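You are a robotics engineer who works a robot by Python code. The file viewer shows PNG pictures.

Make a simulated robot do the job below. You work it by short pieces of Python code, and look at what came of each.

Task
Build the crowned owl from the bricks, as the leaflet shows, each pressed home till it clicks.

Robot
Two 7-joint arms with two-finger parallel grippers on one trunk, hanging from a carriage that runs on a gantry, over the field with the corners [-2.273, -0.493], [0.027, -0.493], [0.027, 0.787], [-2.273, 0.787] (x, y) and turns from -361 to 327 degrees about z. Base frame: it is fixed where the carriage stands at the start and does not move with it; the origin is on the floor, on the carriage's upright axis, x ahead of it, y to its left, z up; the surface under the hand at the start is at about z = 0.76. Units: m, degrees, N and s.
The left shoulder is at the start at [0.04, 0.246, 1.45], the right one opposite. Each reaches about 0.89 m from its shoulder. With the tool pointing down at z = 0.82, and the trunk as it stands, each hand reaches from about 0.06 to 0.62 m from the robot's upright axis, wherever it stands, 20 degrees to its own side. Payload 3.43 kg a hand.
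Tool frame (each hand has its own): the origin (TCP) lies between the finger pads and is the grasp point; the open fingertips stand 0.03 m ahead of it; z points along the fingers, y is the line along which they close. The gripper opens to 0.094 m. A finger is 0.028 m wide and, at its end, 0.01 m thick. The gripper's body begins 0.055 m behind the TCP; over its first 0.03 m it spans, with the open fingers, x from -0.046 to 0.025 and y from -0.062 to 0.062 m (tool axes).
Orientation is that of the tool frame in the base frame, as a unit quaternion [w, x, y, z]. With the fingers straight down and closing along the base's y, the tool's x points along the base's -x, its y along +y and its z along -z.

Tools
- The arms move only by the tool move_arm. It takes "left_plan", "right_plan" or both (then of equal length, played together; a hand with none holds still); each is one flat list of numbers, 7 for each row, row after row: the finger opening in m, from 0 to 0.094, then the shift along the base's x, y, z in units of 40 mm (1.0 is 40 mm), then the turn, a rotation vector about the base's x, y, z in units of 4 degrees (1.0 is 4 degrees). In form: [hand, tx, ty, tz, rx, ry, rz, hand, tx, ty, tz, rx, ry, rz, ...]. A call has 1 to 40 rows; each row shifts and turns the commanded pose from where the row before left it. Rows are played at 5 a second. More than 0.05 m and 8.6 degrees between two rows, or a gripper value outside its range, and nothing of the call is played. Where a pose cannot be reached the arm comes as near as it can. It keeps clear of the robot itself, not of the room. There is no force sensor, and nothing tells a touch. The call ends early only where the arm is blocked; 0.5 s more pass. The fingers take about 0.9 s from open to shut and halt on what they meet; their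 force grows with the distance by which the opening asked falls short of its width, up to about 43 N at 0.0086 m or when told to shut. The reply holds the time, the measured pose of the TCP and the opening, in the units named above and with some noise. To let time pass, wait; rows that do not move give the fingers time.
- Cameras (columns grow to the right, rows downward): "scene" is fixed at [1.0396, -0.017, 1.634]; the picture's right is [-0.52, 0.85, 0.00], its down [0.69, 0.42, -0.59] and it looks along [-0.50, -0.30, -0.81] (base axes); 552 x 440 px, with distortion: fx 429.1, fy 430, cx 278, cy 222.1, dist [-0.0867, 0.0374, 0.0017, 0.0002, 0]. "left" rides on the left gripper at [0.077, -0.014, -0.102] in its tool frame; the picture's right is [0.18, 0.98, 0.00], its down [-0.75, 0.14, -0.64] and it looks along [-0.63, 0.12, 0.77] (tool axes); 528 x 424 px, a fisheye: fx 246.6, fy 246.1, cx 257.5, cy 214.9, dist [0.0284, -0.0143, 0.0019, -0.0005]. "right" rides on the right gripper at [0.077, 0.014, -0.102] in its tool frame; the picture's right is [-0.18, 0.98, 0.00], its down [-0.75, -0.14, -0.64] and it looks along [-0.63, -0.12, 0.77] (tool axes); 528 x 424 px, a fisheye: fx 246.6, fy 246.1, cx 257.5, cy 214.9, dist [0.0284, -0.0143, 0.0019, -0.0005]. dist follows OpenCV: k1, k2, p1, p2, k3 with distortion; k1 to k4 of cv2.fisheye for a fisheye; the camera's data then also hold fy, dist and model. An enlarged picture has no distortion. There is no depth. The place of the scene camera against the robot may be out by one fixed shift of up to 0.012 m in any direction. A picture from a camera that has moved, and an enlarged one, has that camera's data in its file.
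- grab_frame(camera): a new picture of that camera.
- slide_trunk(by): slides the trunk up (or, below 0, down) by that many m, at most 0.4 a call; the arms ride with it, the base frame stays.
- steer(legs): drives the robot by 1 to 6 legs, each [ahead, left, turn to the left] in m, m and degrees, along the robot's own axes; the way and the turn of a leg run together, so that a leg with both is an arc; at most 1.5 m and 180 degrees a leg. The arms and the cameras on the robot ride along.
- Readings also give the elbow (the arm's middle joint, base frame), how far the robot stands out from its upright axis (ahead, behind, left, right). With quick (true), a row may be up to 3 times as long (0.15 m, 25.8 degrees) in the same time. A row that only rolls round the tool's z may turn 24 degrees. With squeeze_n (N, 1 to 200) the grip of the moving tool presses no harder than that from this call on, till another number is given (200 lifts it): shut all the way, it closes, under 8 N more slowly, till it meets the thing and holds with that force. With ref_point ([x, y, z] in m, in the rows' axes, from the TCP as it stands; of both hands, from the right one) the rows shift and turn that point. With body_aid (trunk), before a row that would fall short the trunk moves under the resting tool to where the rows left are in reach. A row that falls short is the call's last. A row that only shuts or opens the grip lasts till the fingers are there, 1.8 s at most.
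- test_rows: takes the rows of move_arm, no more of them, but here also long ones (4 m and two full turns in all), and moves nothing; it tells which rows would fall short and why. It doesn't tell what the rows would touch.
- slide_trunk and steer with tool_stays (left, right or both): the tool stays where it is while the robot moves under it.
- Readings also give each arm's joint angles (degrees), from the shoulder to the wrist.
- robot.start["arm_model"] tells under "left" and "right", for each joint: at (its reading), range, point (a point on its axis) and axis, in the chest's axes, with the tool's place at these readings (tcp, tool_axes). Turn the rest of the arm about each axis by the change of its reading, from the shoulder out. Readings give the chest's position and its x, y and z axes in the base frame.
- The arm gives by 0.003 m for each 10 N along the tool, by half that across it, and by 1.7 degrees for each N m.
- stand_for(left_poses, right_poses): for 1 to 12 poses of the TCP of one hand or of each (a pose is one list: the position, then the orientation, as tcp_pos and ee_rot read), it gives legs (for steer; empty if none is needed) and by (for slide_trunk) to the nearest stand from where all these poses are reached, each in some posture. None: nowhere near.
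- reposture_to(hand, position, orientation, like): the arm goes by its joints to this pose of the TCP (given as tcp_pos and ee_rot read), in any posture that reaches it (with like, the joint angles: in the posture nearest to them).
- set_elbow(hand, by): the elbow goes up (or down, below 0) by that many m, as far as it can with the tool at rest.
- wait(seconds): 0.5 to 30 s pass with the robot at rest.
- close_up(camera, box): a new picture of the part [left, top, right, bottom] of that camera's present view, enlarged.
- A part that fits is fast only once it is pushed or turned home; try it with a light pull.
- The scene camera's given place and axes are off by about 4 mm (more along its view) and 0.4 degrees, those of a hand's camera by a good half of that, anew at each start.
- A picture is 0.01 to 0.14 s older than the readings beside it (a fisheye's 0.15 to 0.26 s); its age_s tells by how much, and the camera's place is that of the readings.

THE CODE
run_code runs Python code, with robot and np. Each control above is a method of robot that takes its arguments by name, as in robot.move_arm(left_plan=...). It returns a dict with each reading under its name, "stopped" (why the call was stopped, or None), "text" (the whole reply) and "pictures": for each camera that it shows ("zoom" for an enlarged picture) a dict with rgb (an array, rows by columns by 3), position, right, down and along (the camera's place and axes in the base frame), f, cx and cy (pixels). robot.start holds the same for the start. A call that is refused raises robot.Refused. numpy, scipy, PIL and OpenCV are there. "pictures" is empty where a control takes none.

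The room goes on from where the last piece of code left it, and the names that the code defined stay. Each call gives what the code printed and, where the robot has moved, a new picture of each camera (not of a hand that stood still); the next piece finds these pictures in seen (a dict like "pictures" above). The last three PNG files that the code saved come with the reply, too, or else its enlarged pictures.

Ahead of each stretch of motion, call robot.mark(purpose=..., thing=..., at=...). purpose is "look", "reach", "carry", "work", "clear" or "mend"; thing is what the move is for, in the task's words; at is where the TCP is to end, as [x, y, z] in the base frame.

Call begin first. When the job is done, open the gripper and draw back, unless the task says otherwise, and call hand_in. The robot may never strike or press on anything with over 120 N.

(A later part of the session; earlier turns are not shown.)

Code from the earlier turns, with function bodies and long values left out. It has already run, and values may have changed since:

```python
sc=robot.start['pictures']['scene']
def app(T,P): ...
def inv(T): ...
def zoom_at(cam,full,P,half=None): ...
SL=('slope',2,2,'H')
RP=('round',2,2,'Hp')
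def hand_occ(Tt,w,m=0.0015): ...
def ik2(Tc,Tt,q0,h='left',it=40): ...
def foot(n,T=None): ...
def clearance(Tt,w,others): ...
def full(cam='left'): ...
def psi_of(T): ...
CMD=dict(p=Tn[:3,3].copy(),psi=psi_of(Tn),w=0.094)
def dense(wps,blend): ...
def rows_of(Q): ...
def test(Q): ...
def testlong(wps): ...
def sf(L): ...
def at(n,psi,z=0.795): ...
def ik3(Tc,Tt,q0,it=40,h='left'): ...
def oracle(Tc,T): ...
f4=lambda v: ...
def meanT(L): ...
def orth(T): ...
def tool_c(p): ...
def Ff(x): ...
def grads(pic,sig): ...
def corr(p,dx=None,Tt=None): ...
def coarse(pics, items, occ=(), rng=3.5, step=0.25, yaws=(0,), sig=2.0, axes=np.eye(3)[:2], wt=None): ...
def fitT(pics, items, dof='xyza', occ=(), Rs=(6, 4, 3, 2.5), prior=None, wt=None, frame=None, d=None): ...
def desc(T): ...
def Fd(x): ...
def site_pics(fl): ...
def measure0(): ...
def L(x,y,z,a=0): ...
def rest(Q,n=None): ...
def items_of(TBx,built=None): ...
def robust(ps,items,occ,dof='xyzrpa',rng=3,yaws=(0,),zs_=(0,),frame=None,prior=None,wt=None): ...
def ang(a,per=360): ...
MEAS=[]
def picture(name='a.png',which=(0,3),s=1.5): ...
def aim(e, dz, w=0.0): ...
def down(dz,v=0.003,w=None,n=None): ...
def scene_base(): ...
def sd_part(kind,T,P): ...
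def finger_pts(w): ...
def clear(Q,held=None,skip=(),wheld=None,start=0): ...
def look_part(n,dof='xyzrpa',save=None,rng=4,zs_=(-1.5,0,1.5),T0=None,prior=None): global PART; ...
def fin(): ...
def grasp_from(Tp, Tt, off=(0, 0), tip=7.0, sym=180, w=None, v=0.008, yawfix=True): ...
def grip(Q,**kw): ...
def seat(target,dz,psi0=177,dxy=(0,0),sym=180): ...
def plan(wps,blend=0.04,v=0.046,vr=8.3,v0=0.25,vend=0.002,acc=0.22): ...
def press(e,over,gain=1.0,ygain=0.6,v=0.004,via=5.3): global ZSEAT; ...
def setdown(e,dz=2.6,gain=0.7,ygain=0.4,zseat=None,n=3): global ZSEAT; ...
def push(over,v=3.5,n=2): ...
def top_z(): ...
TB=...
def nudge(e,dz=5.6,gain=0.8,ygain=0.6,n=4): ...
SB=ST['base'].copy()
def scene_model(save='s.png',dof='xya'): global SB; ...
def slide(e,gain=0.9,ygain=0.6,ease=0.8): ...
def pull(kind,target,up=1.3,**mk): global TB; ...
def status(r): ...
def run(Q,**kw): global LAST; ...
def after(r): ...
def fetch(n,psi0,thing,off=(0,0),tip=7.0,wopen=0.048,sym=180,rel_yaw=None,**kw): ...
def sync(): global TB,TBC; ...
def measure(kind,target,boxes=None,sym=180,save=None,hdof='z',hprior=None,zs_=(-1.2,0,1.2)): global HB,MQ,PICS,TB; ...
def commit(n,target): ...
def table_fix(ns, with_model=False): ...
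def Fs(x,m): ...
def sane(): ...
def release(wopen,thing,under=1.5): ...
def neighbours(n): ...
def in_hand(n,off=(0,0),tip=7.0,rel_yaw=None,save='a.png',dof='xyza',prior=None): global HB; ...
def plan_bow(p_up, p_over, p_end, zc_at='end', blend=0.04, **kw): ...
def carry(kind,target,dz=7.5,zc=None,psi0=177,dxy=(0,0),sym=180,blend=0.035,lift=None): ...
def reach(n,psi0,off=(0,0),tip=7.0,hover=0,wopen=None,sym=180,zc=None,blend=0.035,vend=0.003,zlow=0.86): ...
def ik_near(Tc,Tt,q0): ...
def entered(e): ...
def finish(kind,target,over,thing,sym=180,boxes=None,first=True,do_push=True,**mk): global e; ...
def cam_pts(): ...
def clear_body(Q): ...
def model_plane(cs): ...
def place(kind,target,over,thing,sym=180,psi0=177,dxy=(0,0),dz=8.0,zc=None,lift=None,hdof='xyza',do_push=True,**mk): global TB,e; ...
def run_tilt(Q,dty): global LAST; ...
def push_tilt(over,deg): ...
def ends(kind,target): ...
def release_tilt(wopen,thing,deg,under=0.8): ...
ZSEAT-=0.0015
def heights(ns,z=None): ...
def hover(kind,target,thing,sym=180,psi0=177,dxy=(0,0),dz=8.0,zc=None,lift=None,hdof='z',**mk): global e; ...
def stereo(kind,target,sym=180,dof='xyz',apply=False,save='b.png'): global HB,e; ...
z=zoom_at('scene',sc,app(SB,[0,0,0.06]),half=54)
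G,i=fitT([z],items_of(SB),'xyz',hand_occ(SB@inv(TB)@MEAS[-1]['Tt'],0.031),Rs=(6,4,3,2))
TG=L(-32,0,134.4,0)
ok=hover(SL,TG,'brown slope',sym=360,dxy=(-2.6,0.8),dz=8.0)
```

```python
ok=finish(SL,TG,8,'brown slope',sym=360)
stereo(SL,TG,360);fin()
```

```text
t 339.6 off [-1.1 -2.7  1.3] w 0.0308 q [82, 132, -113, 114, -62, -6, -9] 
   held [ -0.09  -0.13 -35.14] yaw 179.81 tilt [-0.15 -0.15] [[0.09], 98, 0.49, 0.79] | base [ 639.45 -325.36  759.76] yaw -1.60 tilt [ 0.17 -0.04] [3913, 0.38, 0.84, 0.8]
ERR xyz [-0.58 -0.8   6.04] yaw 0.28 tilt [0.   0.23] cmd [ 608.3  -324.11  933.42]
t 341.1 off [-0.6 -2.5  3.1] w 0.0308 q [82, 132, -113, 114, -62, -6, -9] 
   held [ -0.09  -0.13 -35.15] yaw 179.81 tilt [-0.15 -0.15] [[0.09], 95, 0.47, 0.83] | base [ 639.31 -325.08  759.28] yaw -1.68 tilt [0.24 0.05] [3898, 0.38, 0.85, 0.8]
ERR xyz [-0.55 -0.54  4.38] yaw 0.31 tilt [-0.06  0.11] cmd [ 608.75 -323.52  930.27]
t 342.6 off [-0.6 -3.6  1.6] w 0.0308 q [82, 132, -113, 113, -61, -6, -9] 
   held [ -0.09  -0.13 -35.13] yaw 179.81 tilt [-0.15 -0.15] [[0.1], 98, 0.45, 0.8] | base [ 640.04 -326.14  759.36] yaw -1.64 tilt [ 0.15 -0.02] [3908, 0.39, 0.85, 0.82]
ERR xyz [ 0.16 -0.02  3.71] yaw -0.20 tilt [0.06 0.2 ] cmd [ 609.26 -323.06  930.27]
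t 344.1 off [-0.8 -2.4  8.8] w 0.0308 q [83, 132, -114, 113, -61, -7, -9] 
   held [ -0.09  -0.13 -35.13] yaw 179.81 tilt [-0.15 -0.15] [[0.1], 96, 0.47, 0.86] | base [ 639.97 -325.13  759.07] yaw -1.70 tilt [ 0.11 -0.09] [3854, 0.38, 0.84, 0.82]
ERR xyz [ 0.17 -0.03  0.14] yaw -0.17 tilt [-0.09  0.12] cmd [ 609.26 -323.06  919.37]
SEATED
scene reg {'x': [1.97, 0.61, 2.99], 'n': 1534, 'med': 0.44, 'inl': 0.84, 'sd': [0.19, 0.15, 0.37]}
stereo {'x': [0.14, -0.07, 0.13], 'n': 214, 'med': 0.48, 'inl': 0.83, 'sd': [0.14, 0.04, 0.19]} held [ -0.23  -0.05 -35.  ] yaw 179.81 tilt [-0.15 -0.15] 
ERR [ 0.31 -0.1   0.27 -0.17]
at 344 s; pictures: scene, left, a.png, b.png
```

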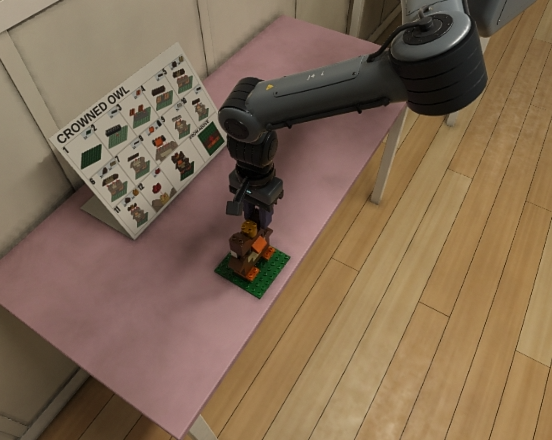

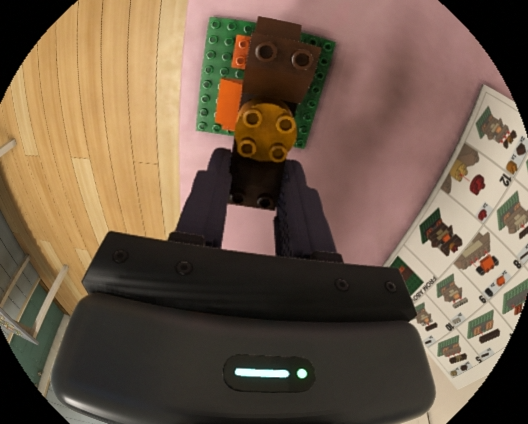

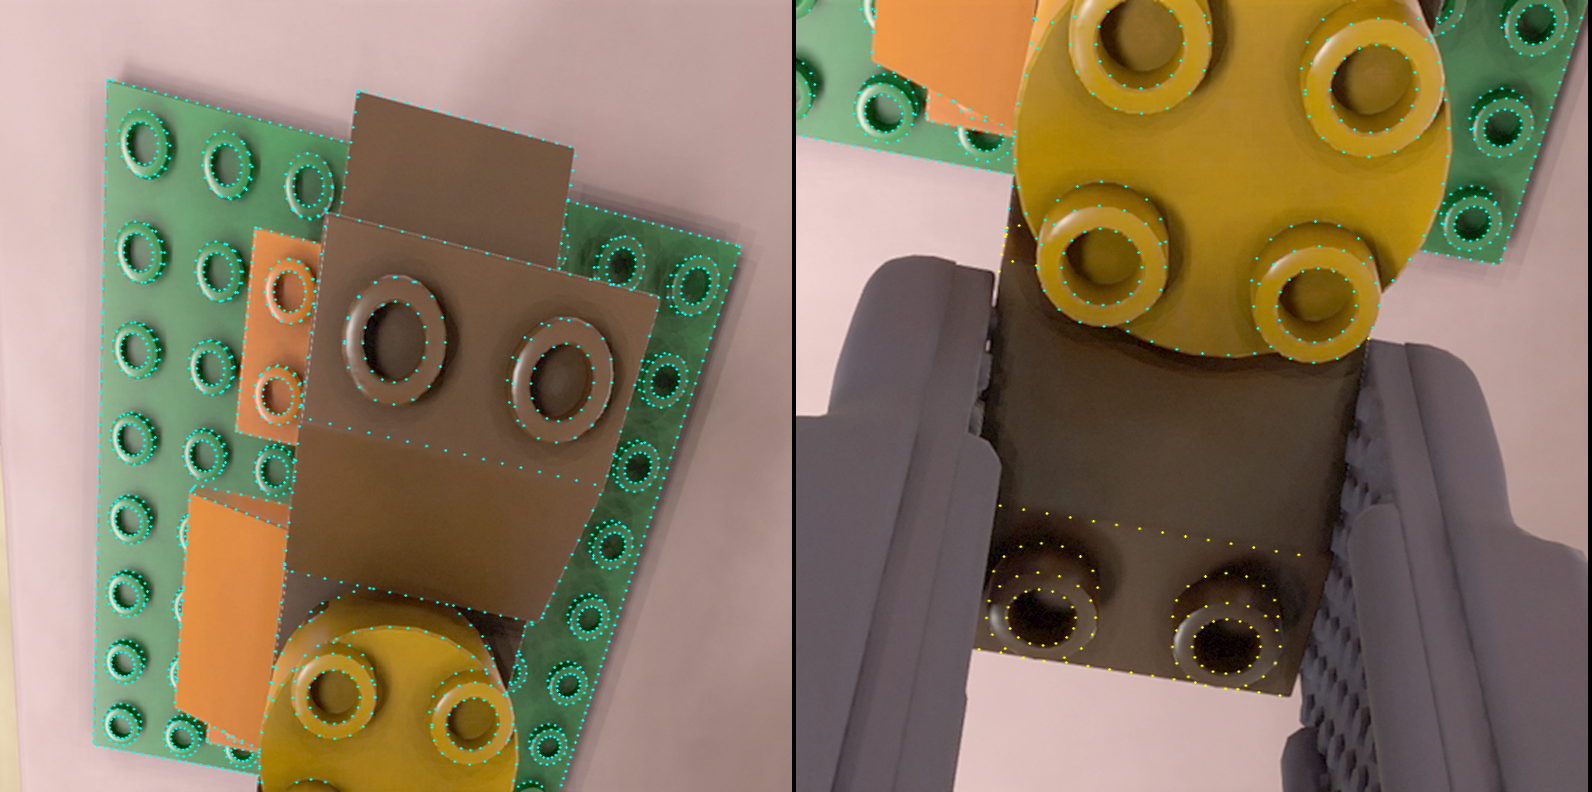

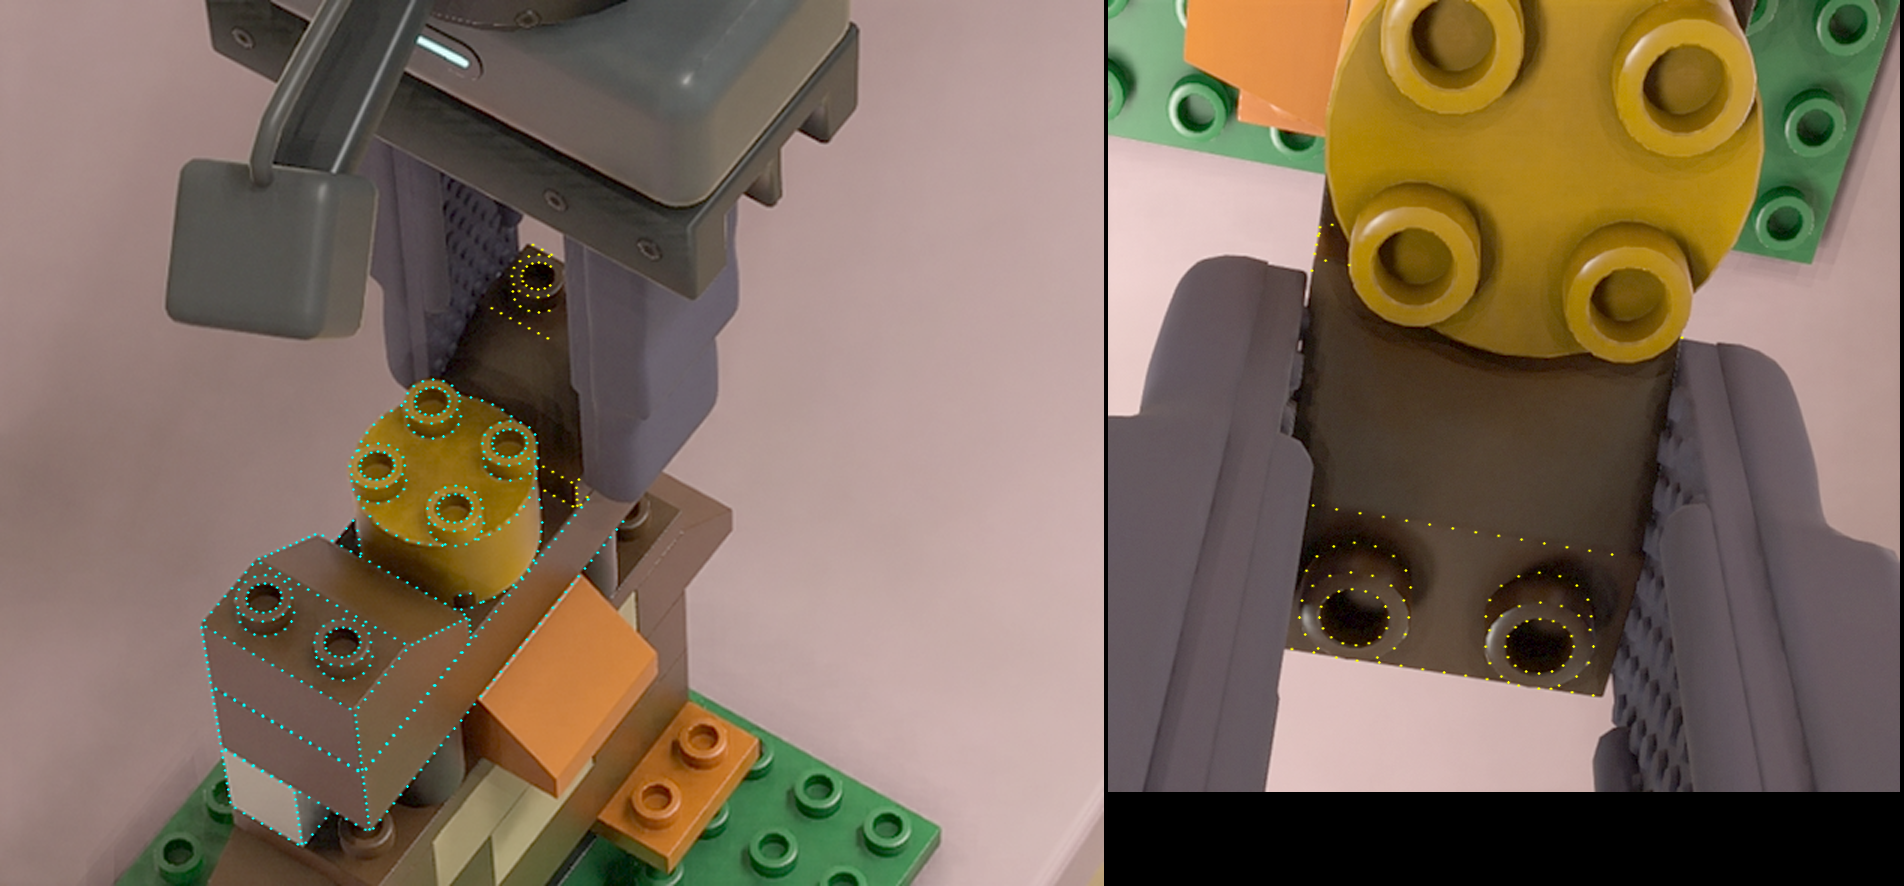

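```python
robot.mark(purpose='work',thing='brown slope',at=[*map(float,CMD['p'][:2]),float(ZSEAT+0.003)])
e=pull(SL,TG,up=3.0,sym=360);picture();fin()
```

```text
t 345.2 off [-0.3 -1.5  1. ] w 0.0308 q [82, 132, -113, 113, -61, -6, -10] 
   held [ -0.09  -0.13 -35.12] yaw 179.81 tilt [-0.15 -0.15] [[0.11], 101, 0.45, 0.81] | base [ 640.3  -324.16  761.65] yaw -1.78 tilt [ 0.3  -0.01] [3852, 0.37, 0.85, 0.78]
ERR xyz [ 0.18 -0.01  0.21] yaw -0.17 tilt [-0.11  0.12] cmd [ 609.26 -323.06  930.37]
pull: model rose about 2.6 mm, gap 0.21
at 345 s; pictures: scene, a.png
```

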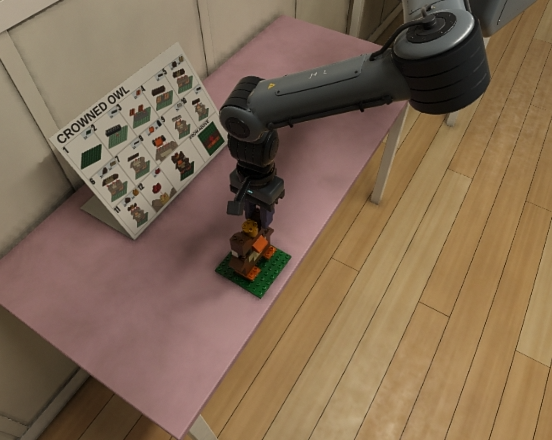

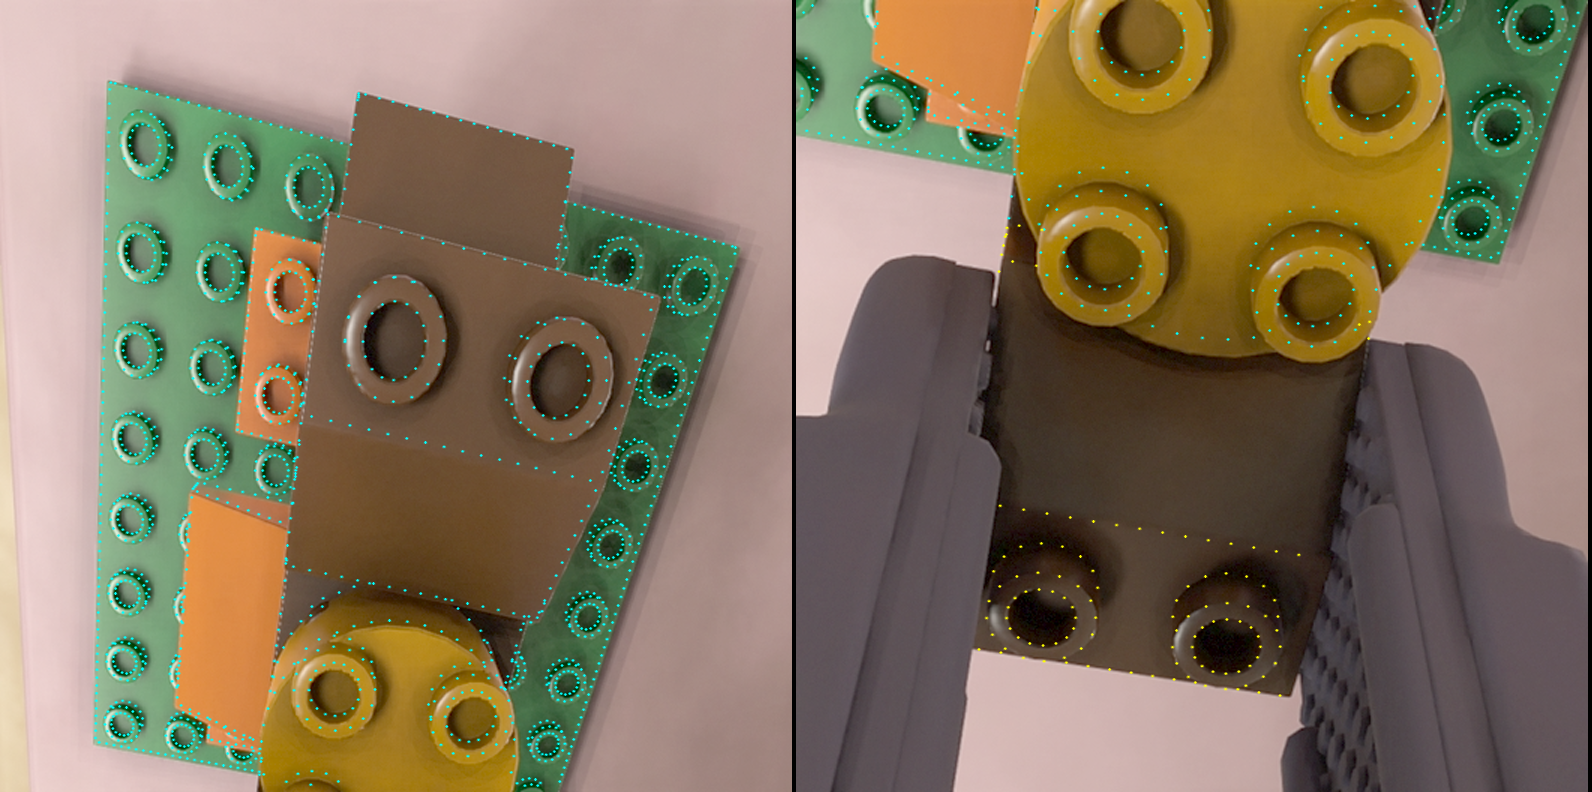

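```python
commit('sl4',TG);release(0.046,'brown slope',under=1.5)
Q=reach('red',189,tip=1.7,hover=11,wopen=0.048,sym=90)
robot.mark(purpose='reach',thing='red round plate',at=Q[-1,:3].tolist())
print(Q[-1])
if 'every row' in test(Q):
    r=run(rest(Q,3));after(r);Tp,Tt=look_part('red',dof='xyza',save='a.png');scene_model(save='b.png');heights(['brB','yel','sl3','sl4'])
fin()
```

```text
t 346.3 off [-0.7 -0.9  2.4] w 0.0458 q [82, 132, -114, 113, -61, -6, -10] 
clear [(9.3, 'f', 'sl4', 1.5), (10.7, 'f', 'red', 17.9), (16.9, 'f', 'yel', 1.5), (26.0, 'f', 'brB', 1.5), (42.3, 'f', 'sl3', 1.5)]
[  0.11879687  -0.54883463   0.8019     189.08883323   0.048     ]
18 rows: every row is in reach
t 350.6 off [-1.  -1.8  1.8] w 0.048 q [74, 35, -116, 98, -56, -18, 83] 
red [ 119.28 -549.1   759.22] yaw 9.04 tilt [0. 0.] {'n': 217, 'med': 0.33, 'inl': 0.79, 'score': 0.85, 'sd': [0.09, 0.02, 0.16, 1.53]} 
   vs map [ 0.5 -0.3 -0.5]  in tool [ -1.48  -1.53 -44.7 ] yaw 179.82 tilt [-0.02  0.18]
scene: base moved [-4.75 -0.16  0.  ] yaw 1.18 -> [ 639.6 -325.2  759.7] {'n': 3319, 'med': 0.3, 'inl': 0.91}
brB dz [0.92] 187 0.46
yel dz [0.01] 391 0.21
sl3 dz [-0.09] 368 0.26
sl4 dz [0.01] 188 0.36
at 351 s; pictures: scene, left, a.png
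```

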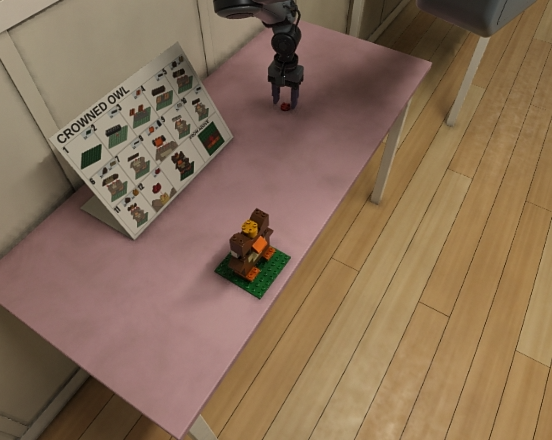

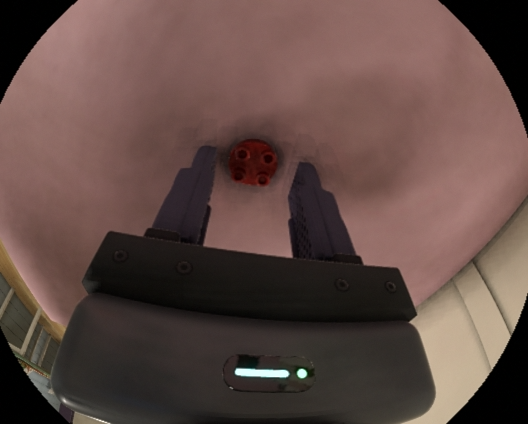

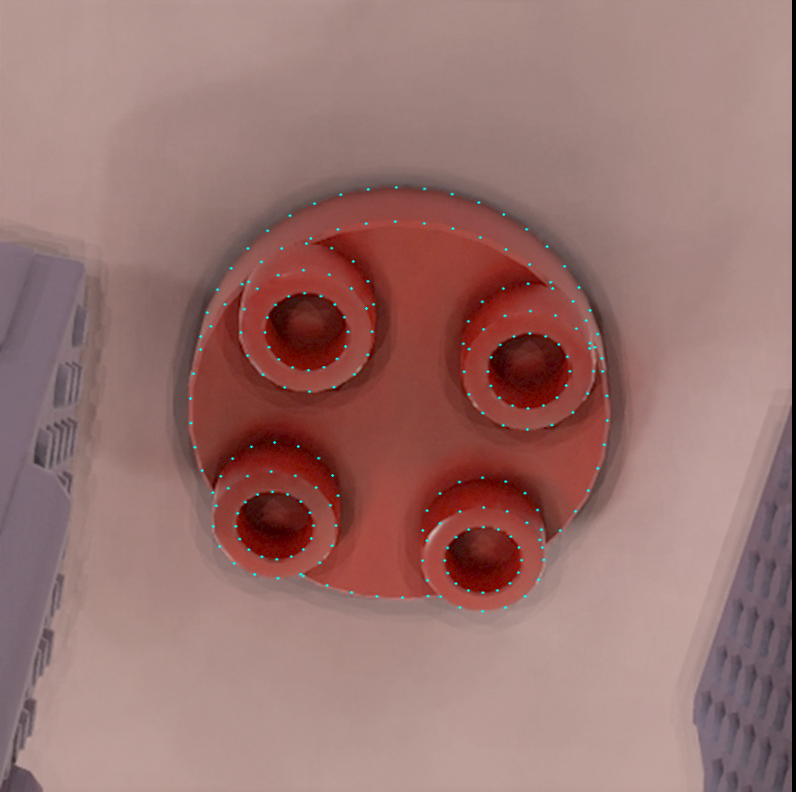

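```python
Q,_=grasp_from(Tp,Tt,tip=1.7,sym=90)
robot.mark(purpose='reach',thing='red round plate',at=Q[-1,:3].tolist());print(Q[-1])
r=grip(Q);after(r);in_hand('red',tip=1.7,rel_yaw=180,save='a.png');fin()
```

```text
[  0.12002054  -0.54708945   0.78890189 188.90640715   0.048     ]
t 352.8 off [ 0.9 -3.7  2.6] w 0.0302 q [72, 34, -116, 96, -55, -18, 82] 
red [ 120.35 -550.32  758.77] yaw 9.23 tilt [0.02 0.31] {'n': 202, 'med': 0.39, 'inl': 0.82, 'score': 0.86, 'sd': [0.09, 0.02, 0.15, 1.45]} 
   vs map [ 1.6 -1.5 -0.9]  in tool [  0.14  -0.04 -32.36] yaw 179.99 tilt [-0.15 -0.15]
   neighbours []
at 353 s; pictures: scene, left, a.png
```

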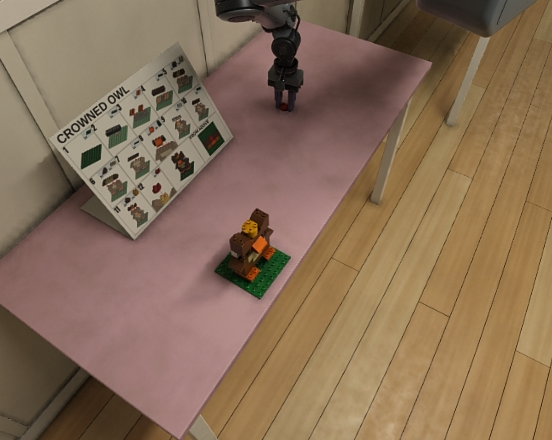

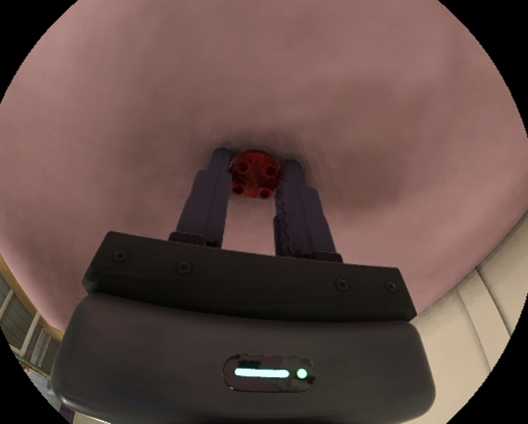

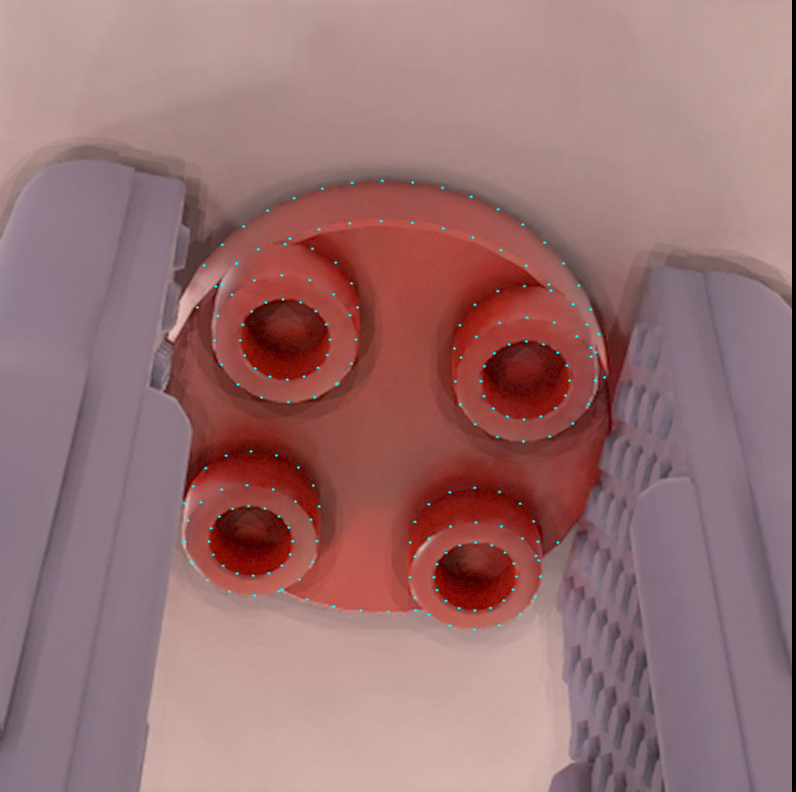

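```python
TG=L(0,0,153.6);BOX=([200,45,330,175],[130,45,260,175],[270,55,400,185],[210,128,305,223])
ok=hover(RP,TG,'red round plate',sym=90,dxy=(0,1.0),dz=8.5,hdof='xyza')
if ok:
    picture();stereo(RP,TG,90)
fin()
```

```text
clear [(3.9, 'h', 'yel', 19.0), (6.5, 'f', 'yel', 19.0), (16.6, 'h', 'sl3', 19.0), (16.7, 'h', 'sl4', 19.0), (19.4, 'f', 'sl3', 19.0)]
camera/body clear (np.float64(92.2), 'sl4', np.float64(18.7))
19 rows: every row is in reach
t 357.5 off [ 0.8 -1.2  2.3] w 0.0302 q [79, 132, -108, 109, -63, -1, -12] 
   held [  0.05  -0.06 -32.35] yaw -179.94 tilt [-0.15 -0.15] [[-0.08, -0.02, 0.02, 1.28], 349, 0.44, 0.8] | base [ 641.21 -324.27  759.19] yaw -1.73 tilt [ 0.12 -0.  ] [4653, 0.38, 0.86, 0.79]
ERR xyz [-1.21 -0.33 10.12] yaw 0.02 tilt [0.18 0.04] cmd [ 639.74 -324.22  953.66]
scene reg {'x': [0.85, 0.57, 1.39], 'n': 1698, 'med': 0.36, 'inl': 0.88, 'sd': [0.17, 0.14, 0.35]}
stereo {'x': [0.15, 0.02, 0.21], 'n': 512, 'med': 0.44, 'inl': 0.85, 'sd': [0.06, 0.02, 0.11]} held [ -0.09  -0.08 -32.13] yaw -179.94 tilt [-0.15 -0.15] 
ERR [-1.06 -0.3  10.33  0.02]
at 358 s; pictures: scene, left, a.png, b.png
```

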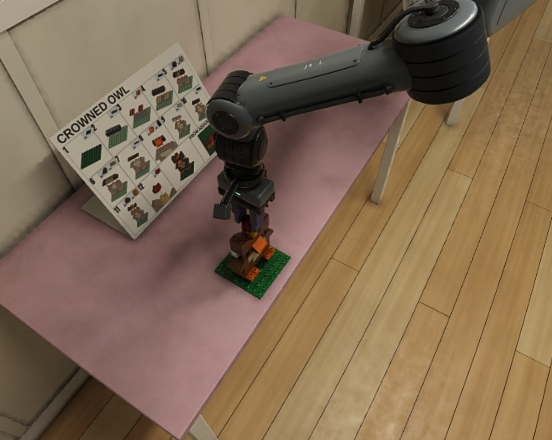

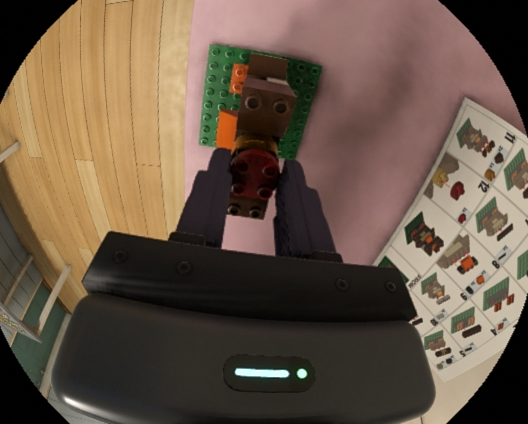

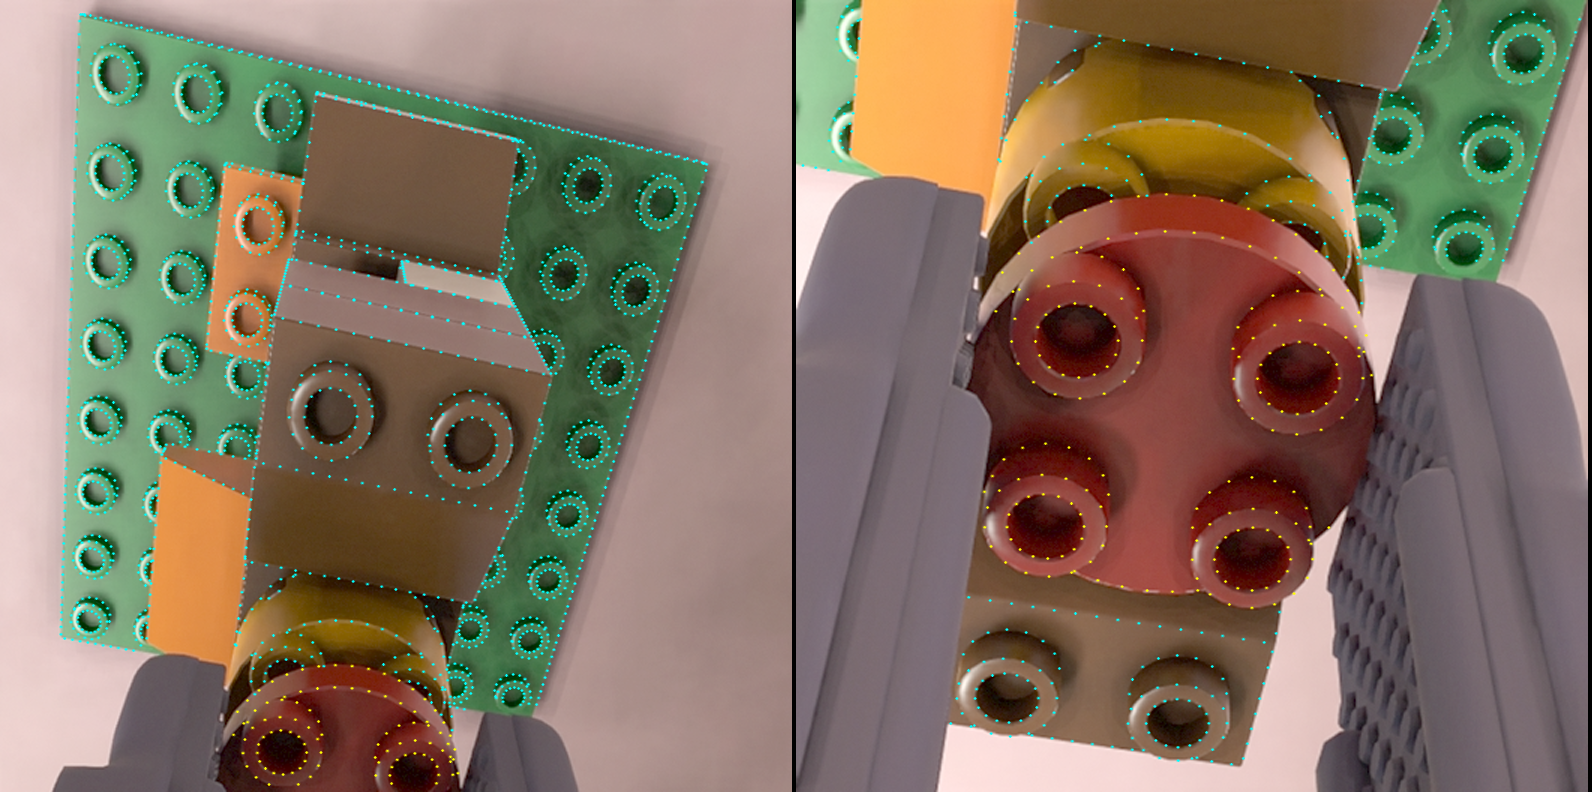

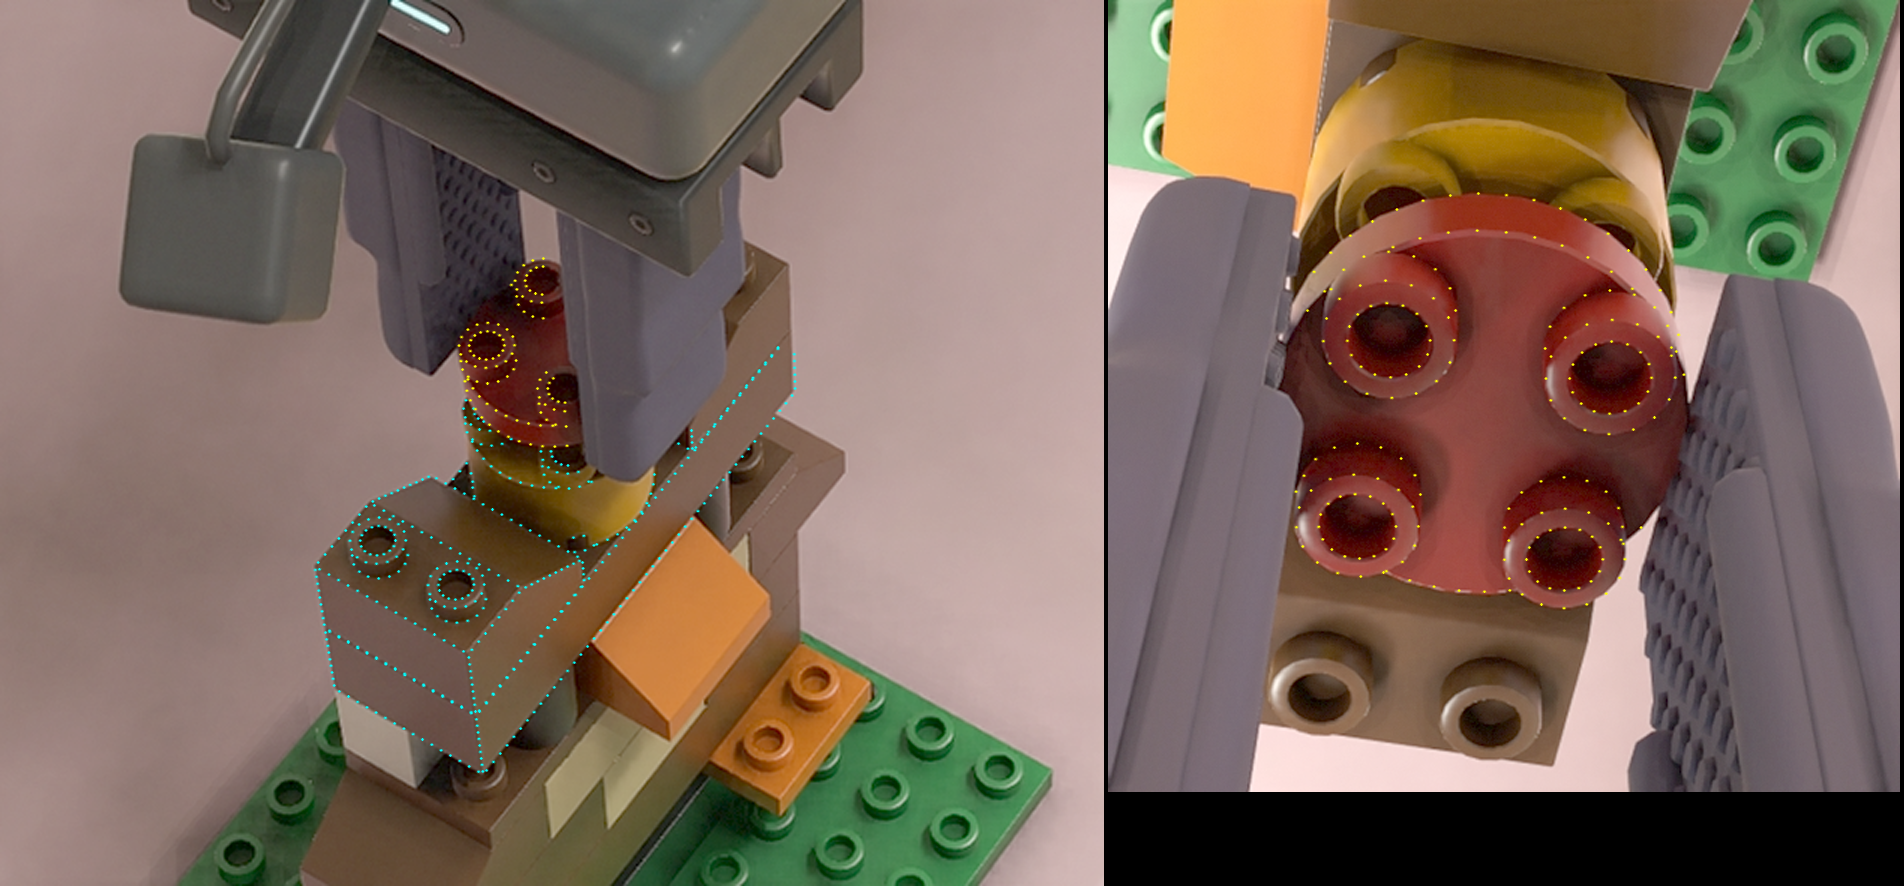

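```python
ok=finish(RP,TG,8,'red round plate',sym=90)
stereo(RP,TG,90);fin()
```

```text
t 358.8 off [-0.1 -1.   2.3] w 0.0302 q [79, 132, -108, 109, -63, -1, -12] 
   held [  0.05  -0.06 -32.35] yaw -179.94 tilt [-0.15 -0.15] [[0.0], 349, 0.46, 0.79] | base [ 641.37 -324.86  759.51] yaw -1.77 tilt [0.2  0.06] [4549, 0.38, 0.85, 0.79]
ERR xyz [-1.08 -0.04  6.43] yaw 0.03 tilt [0.17 0.04] cmd [ 640.71 -323.99  949.44]
t 360.3 off [-0.4 -2.3  3.2] w 0.0302 q [79, 132, -109, 109, -62, -2, -13] 
   held [  0.05  -0.06 -32.35] yaw -179.94 tilt [-0.15 -0.15] [[-0.0], 350, 0.44, 0.79] | base [ 640.35 -324.39  758.97] yaw -2.03 tilt [0.11 0.04] [4424, 0.38, 0.85, 0.79]
ERR xyz [-0.07 -0.1   3.62] yaw 0.32 tilt [0.17 0.04] cmd [ 641.52 -323.99  945.91]
t 361.8 off [-0.6 -3.8  9.5] w 0.0302 q [80, 131, -110, 108, -62, -1, -13] 
   held [  0.05  -0.06 -32.31] yaw -179.94 tilt [-0.15 -0.15] [[0.04], 347, 0.45, 0.8] | base [ 639.32 -324.84  758.04] yaw -2.06 tilt [ 0.29 -0.23] [4323, 0.39, 0.83, 0.76]
ERR xyz [-0.04 -0.19 -0.05] yaw 0.30 tilt [0.23 0.29] cmd [ 641.52 -323.99  935.01]
SEATED
scene reg {'x': [3.59, 2.28, 7.07], 'n': 1657, 'med': 0.58, 'inl': 0.72, 'sd': [0.2, 0.15, 0.4]}
stereo {'x': [0.24, 0.05, 0.36], 'n': 510, 'med': 0.62, 'inl': 0.71, 'sd': [0.07, 0.02, 0.12]} held [ -0.18  -0.11 -31.95] yaw -179.94 tilt [-0.15 -0.15] 
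ERR [ 0.2  -0.14  0.31  0.3 ]
at 362 s; pictures: scene, left, a.png, b.png
```

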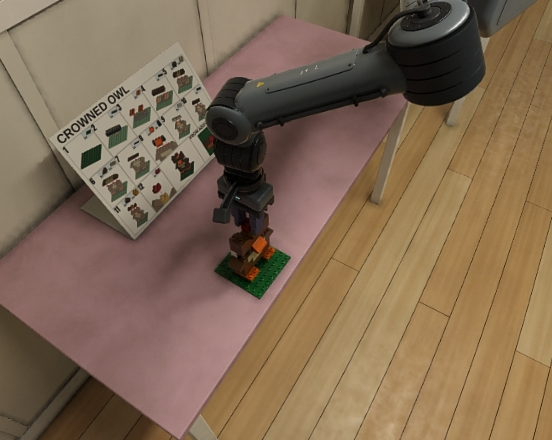

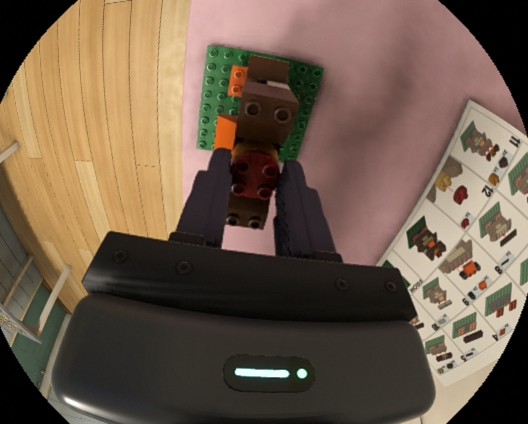

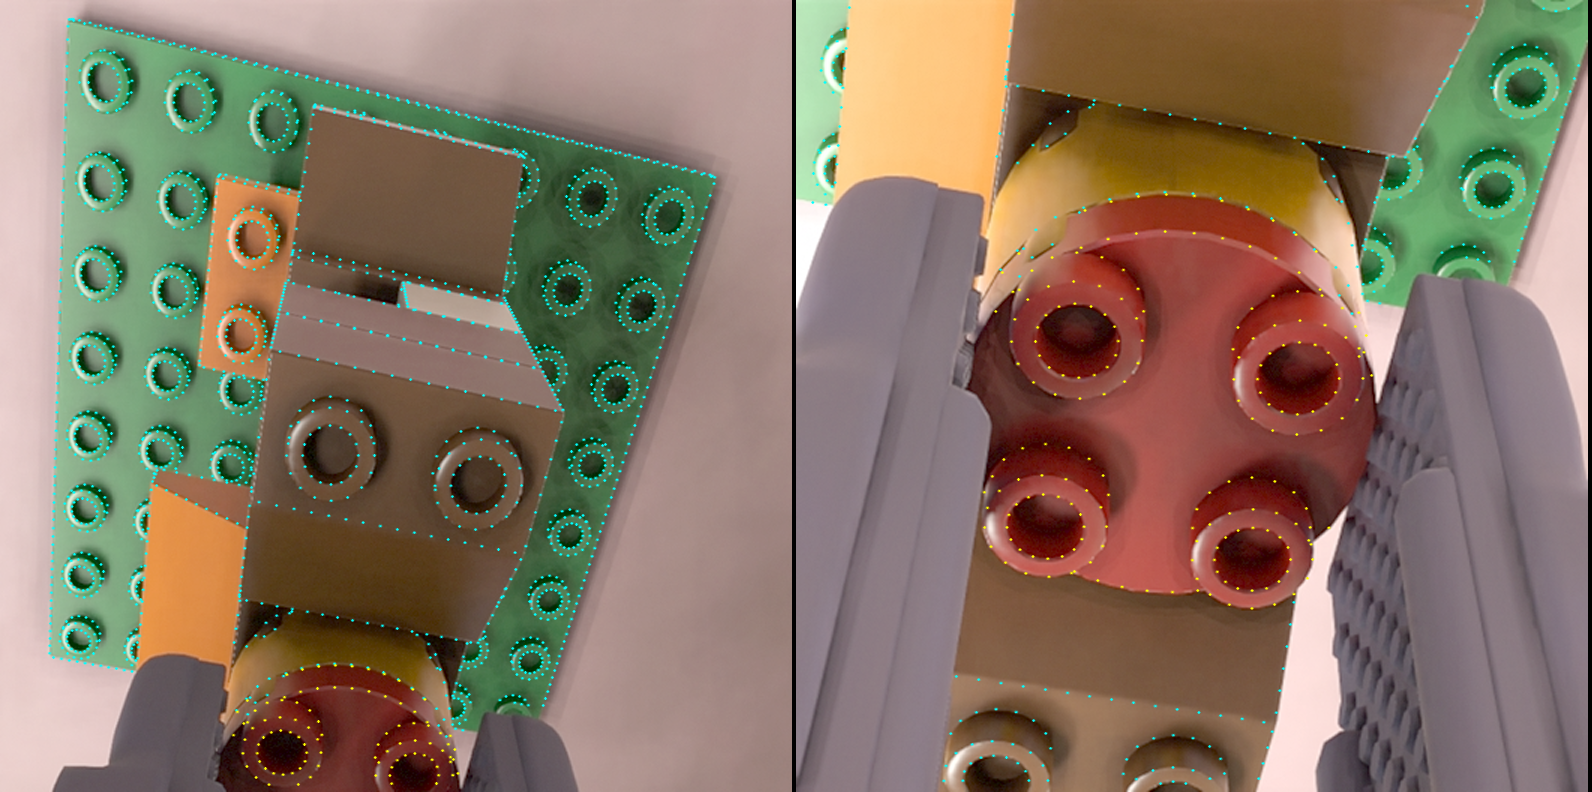

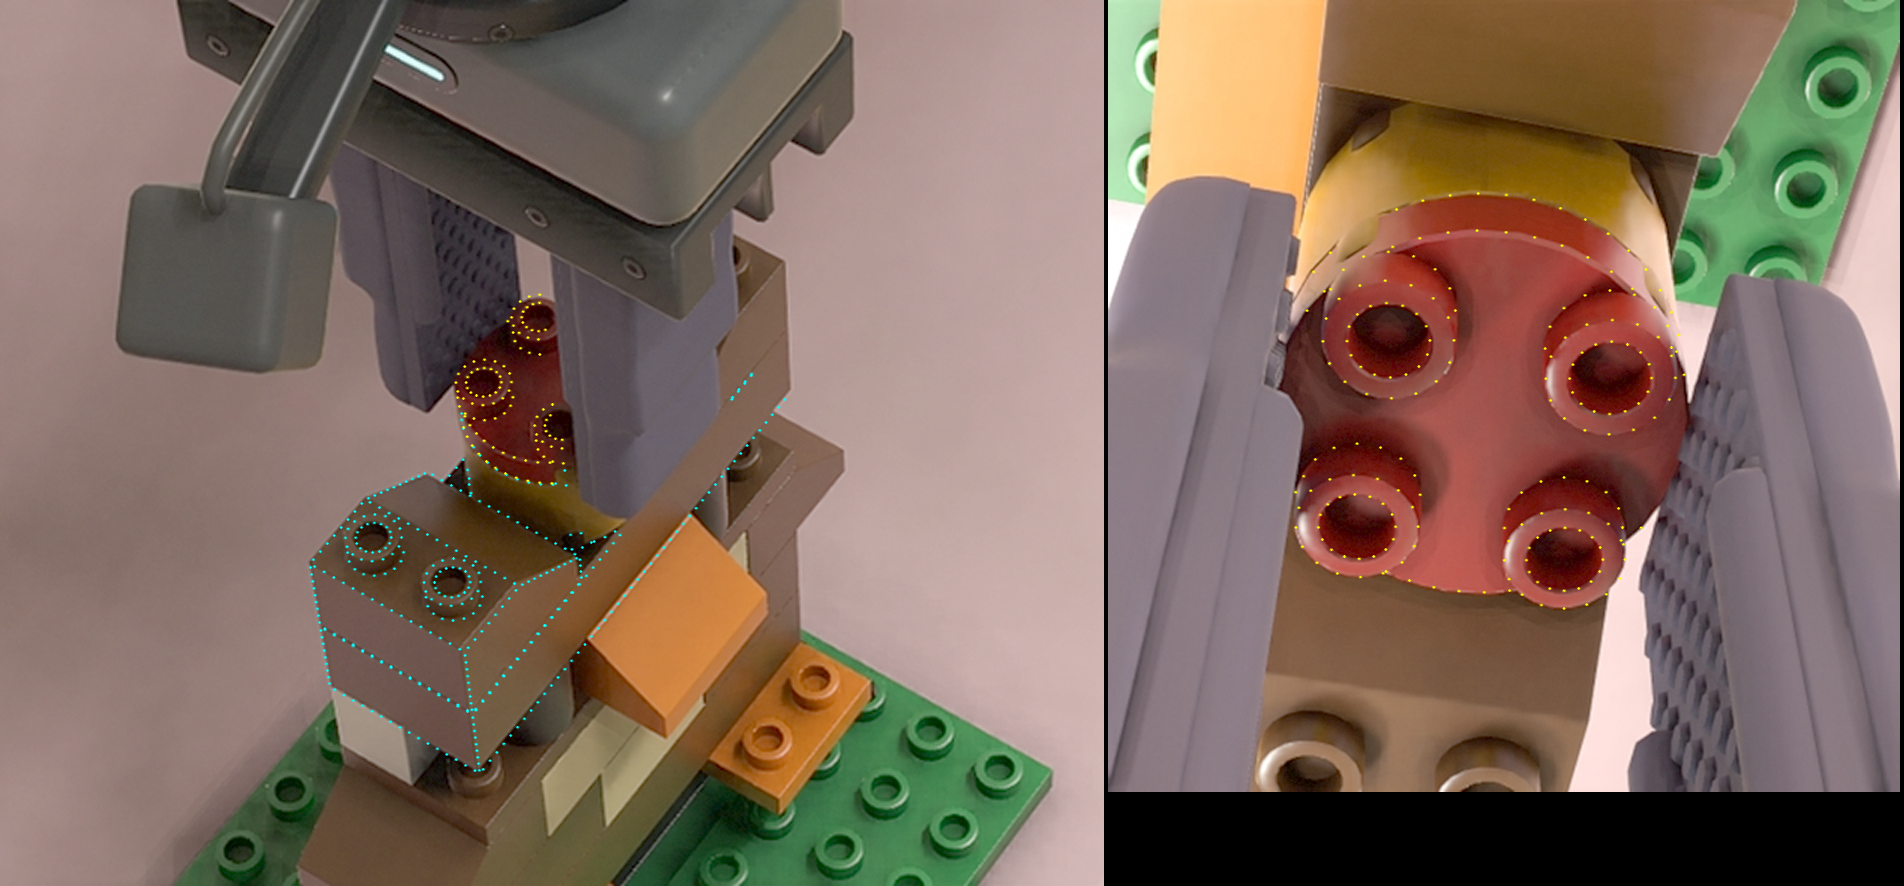

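```python
robot.mark(purpose='work',thing='red round plate',at=[*map(float,CMD['p'][:2]),float(ZSEAT+0.003)])
z0=TB[2,3]
e=pull(RP,TG,up=3.0,sym=90);TB=MEAS[-1]['TB'].copy();picture();TB[2,3]=z0;fin()
```

```text
t 362.9 off [ 0.6 -2.8  2.7] w 0.0302 q [79, 131, -109, 108, -62, -1, -13] 
   held [  0.05  -0.06 -32.29] yaw -179.94 tilt [-0.15 -0.15] [[0.05], 350, 0.45, 0.78] | base [ 639.88 -325.81  763.  ] yaw -2.05 tilt [ 0.13 -0.23] [4328, 0.39, 0.85, 0.75]
ERR xyz [-0.07 -0.18 -0.02] yaw 0.30 tilt [0.23 0.3 ] cmd [ 641.52 -323.99  946.01]
pull: model rose about 5.0 mm, gap -0.02
at 363 s; pictures: scene, left, a.png
```

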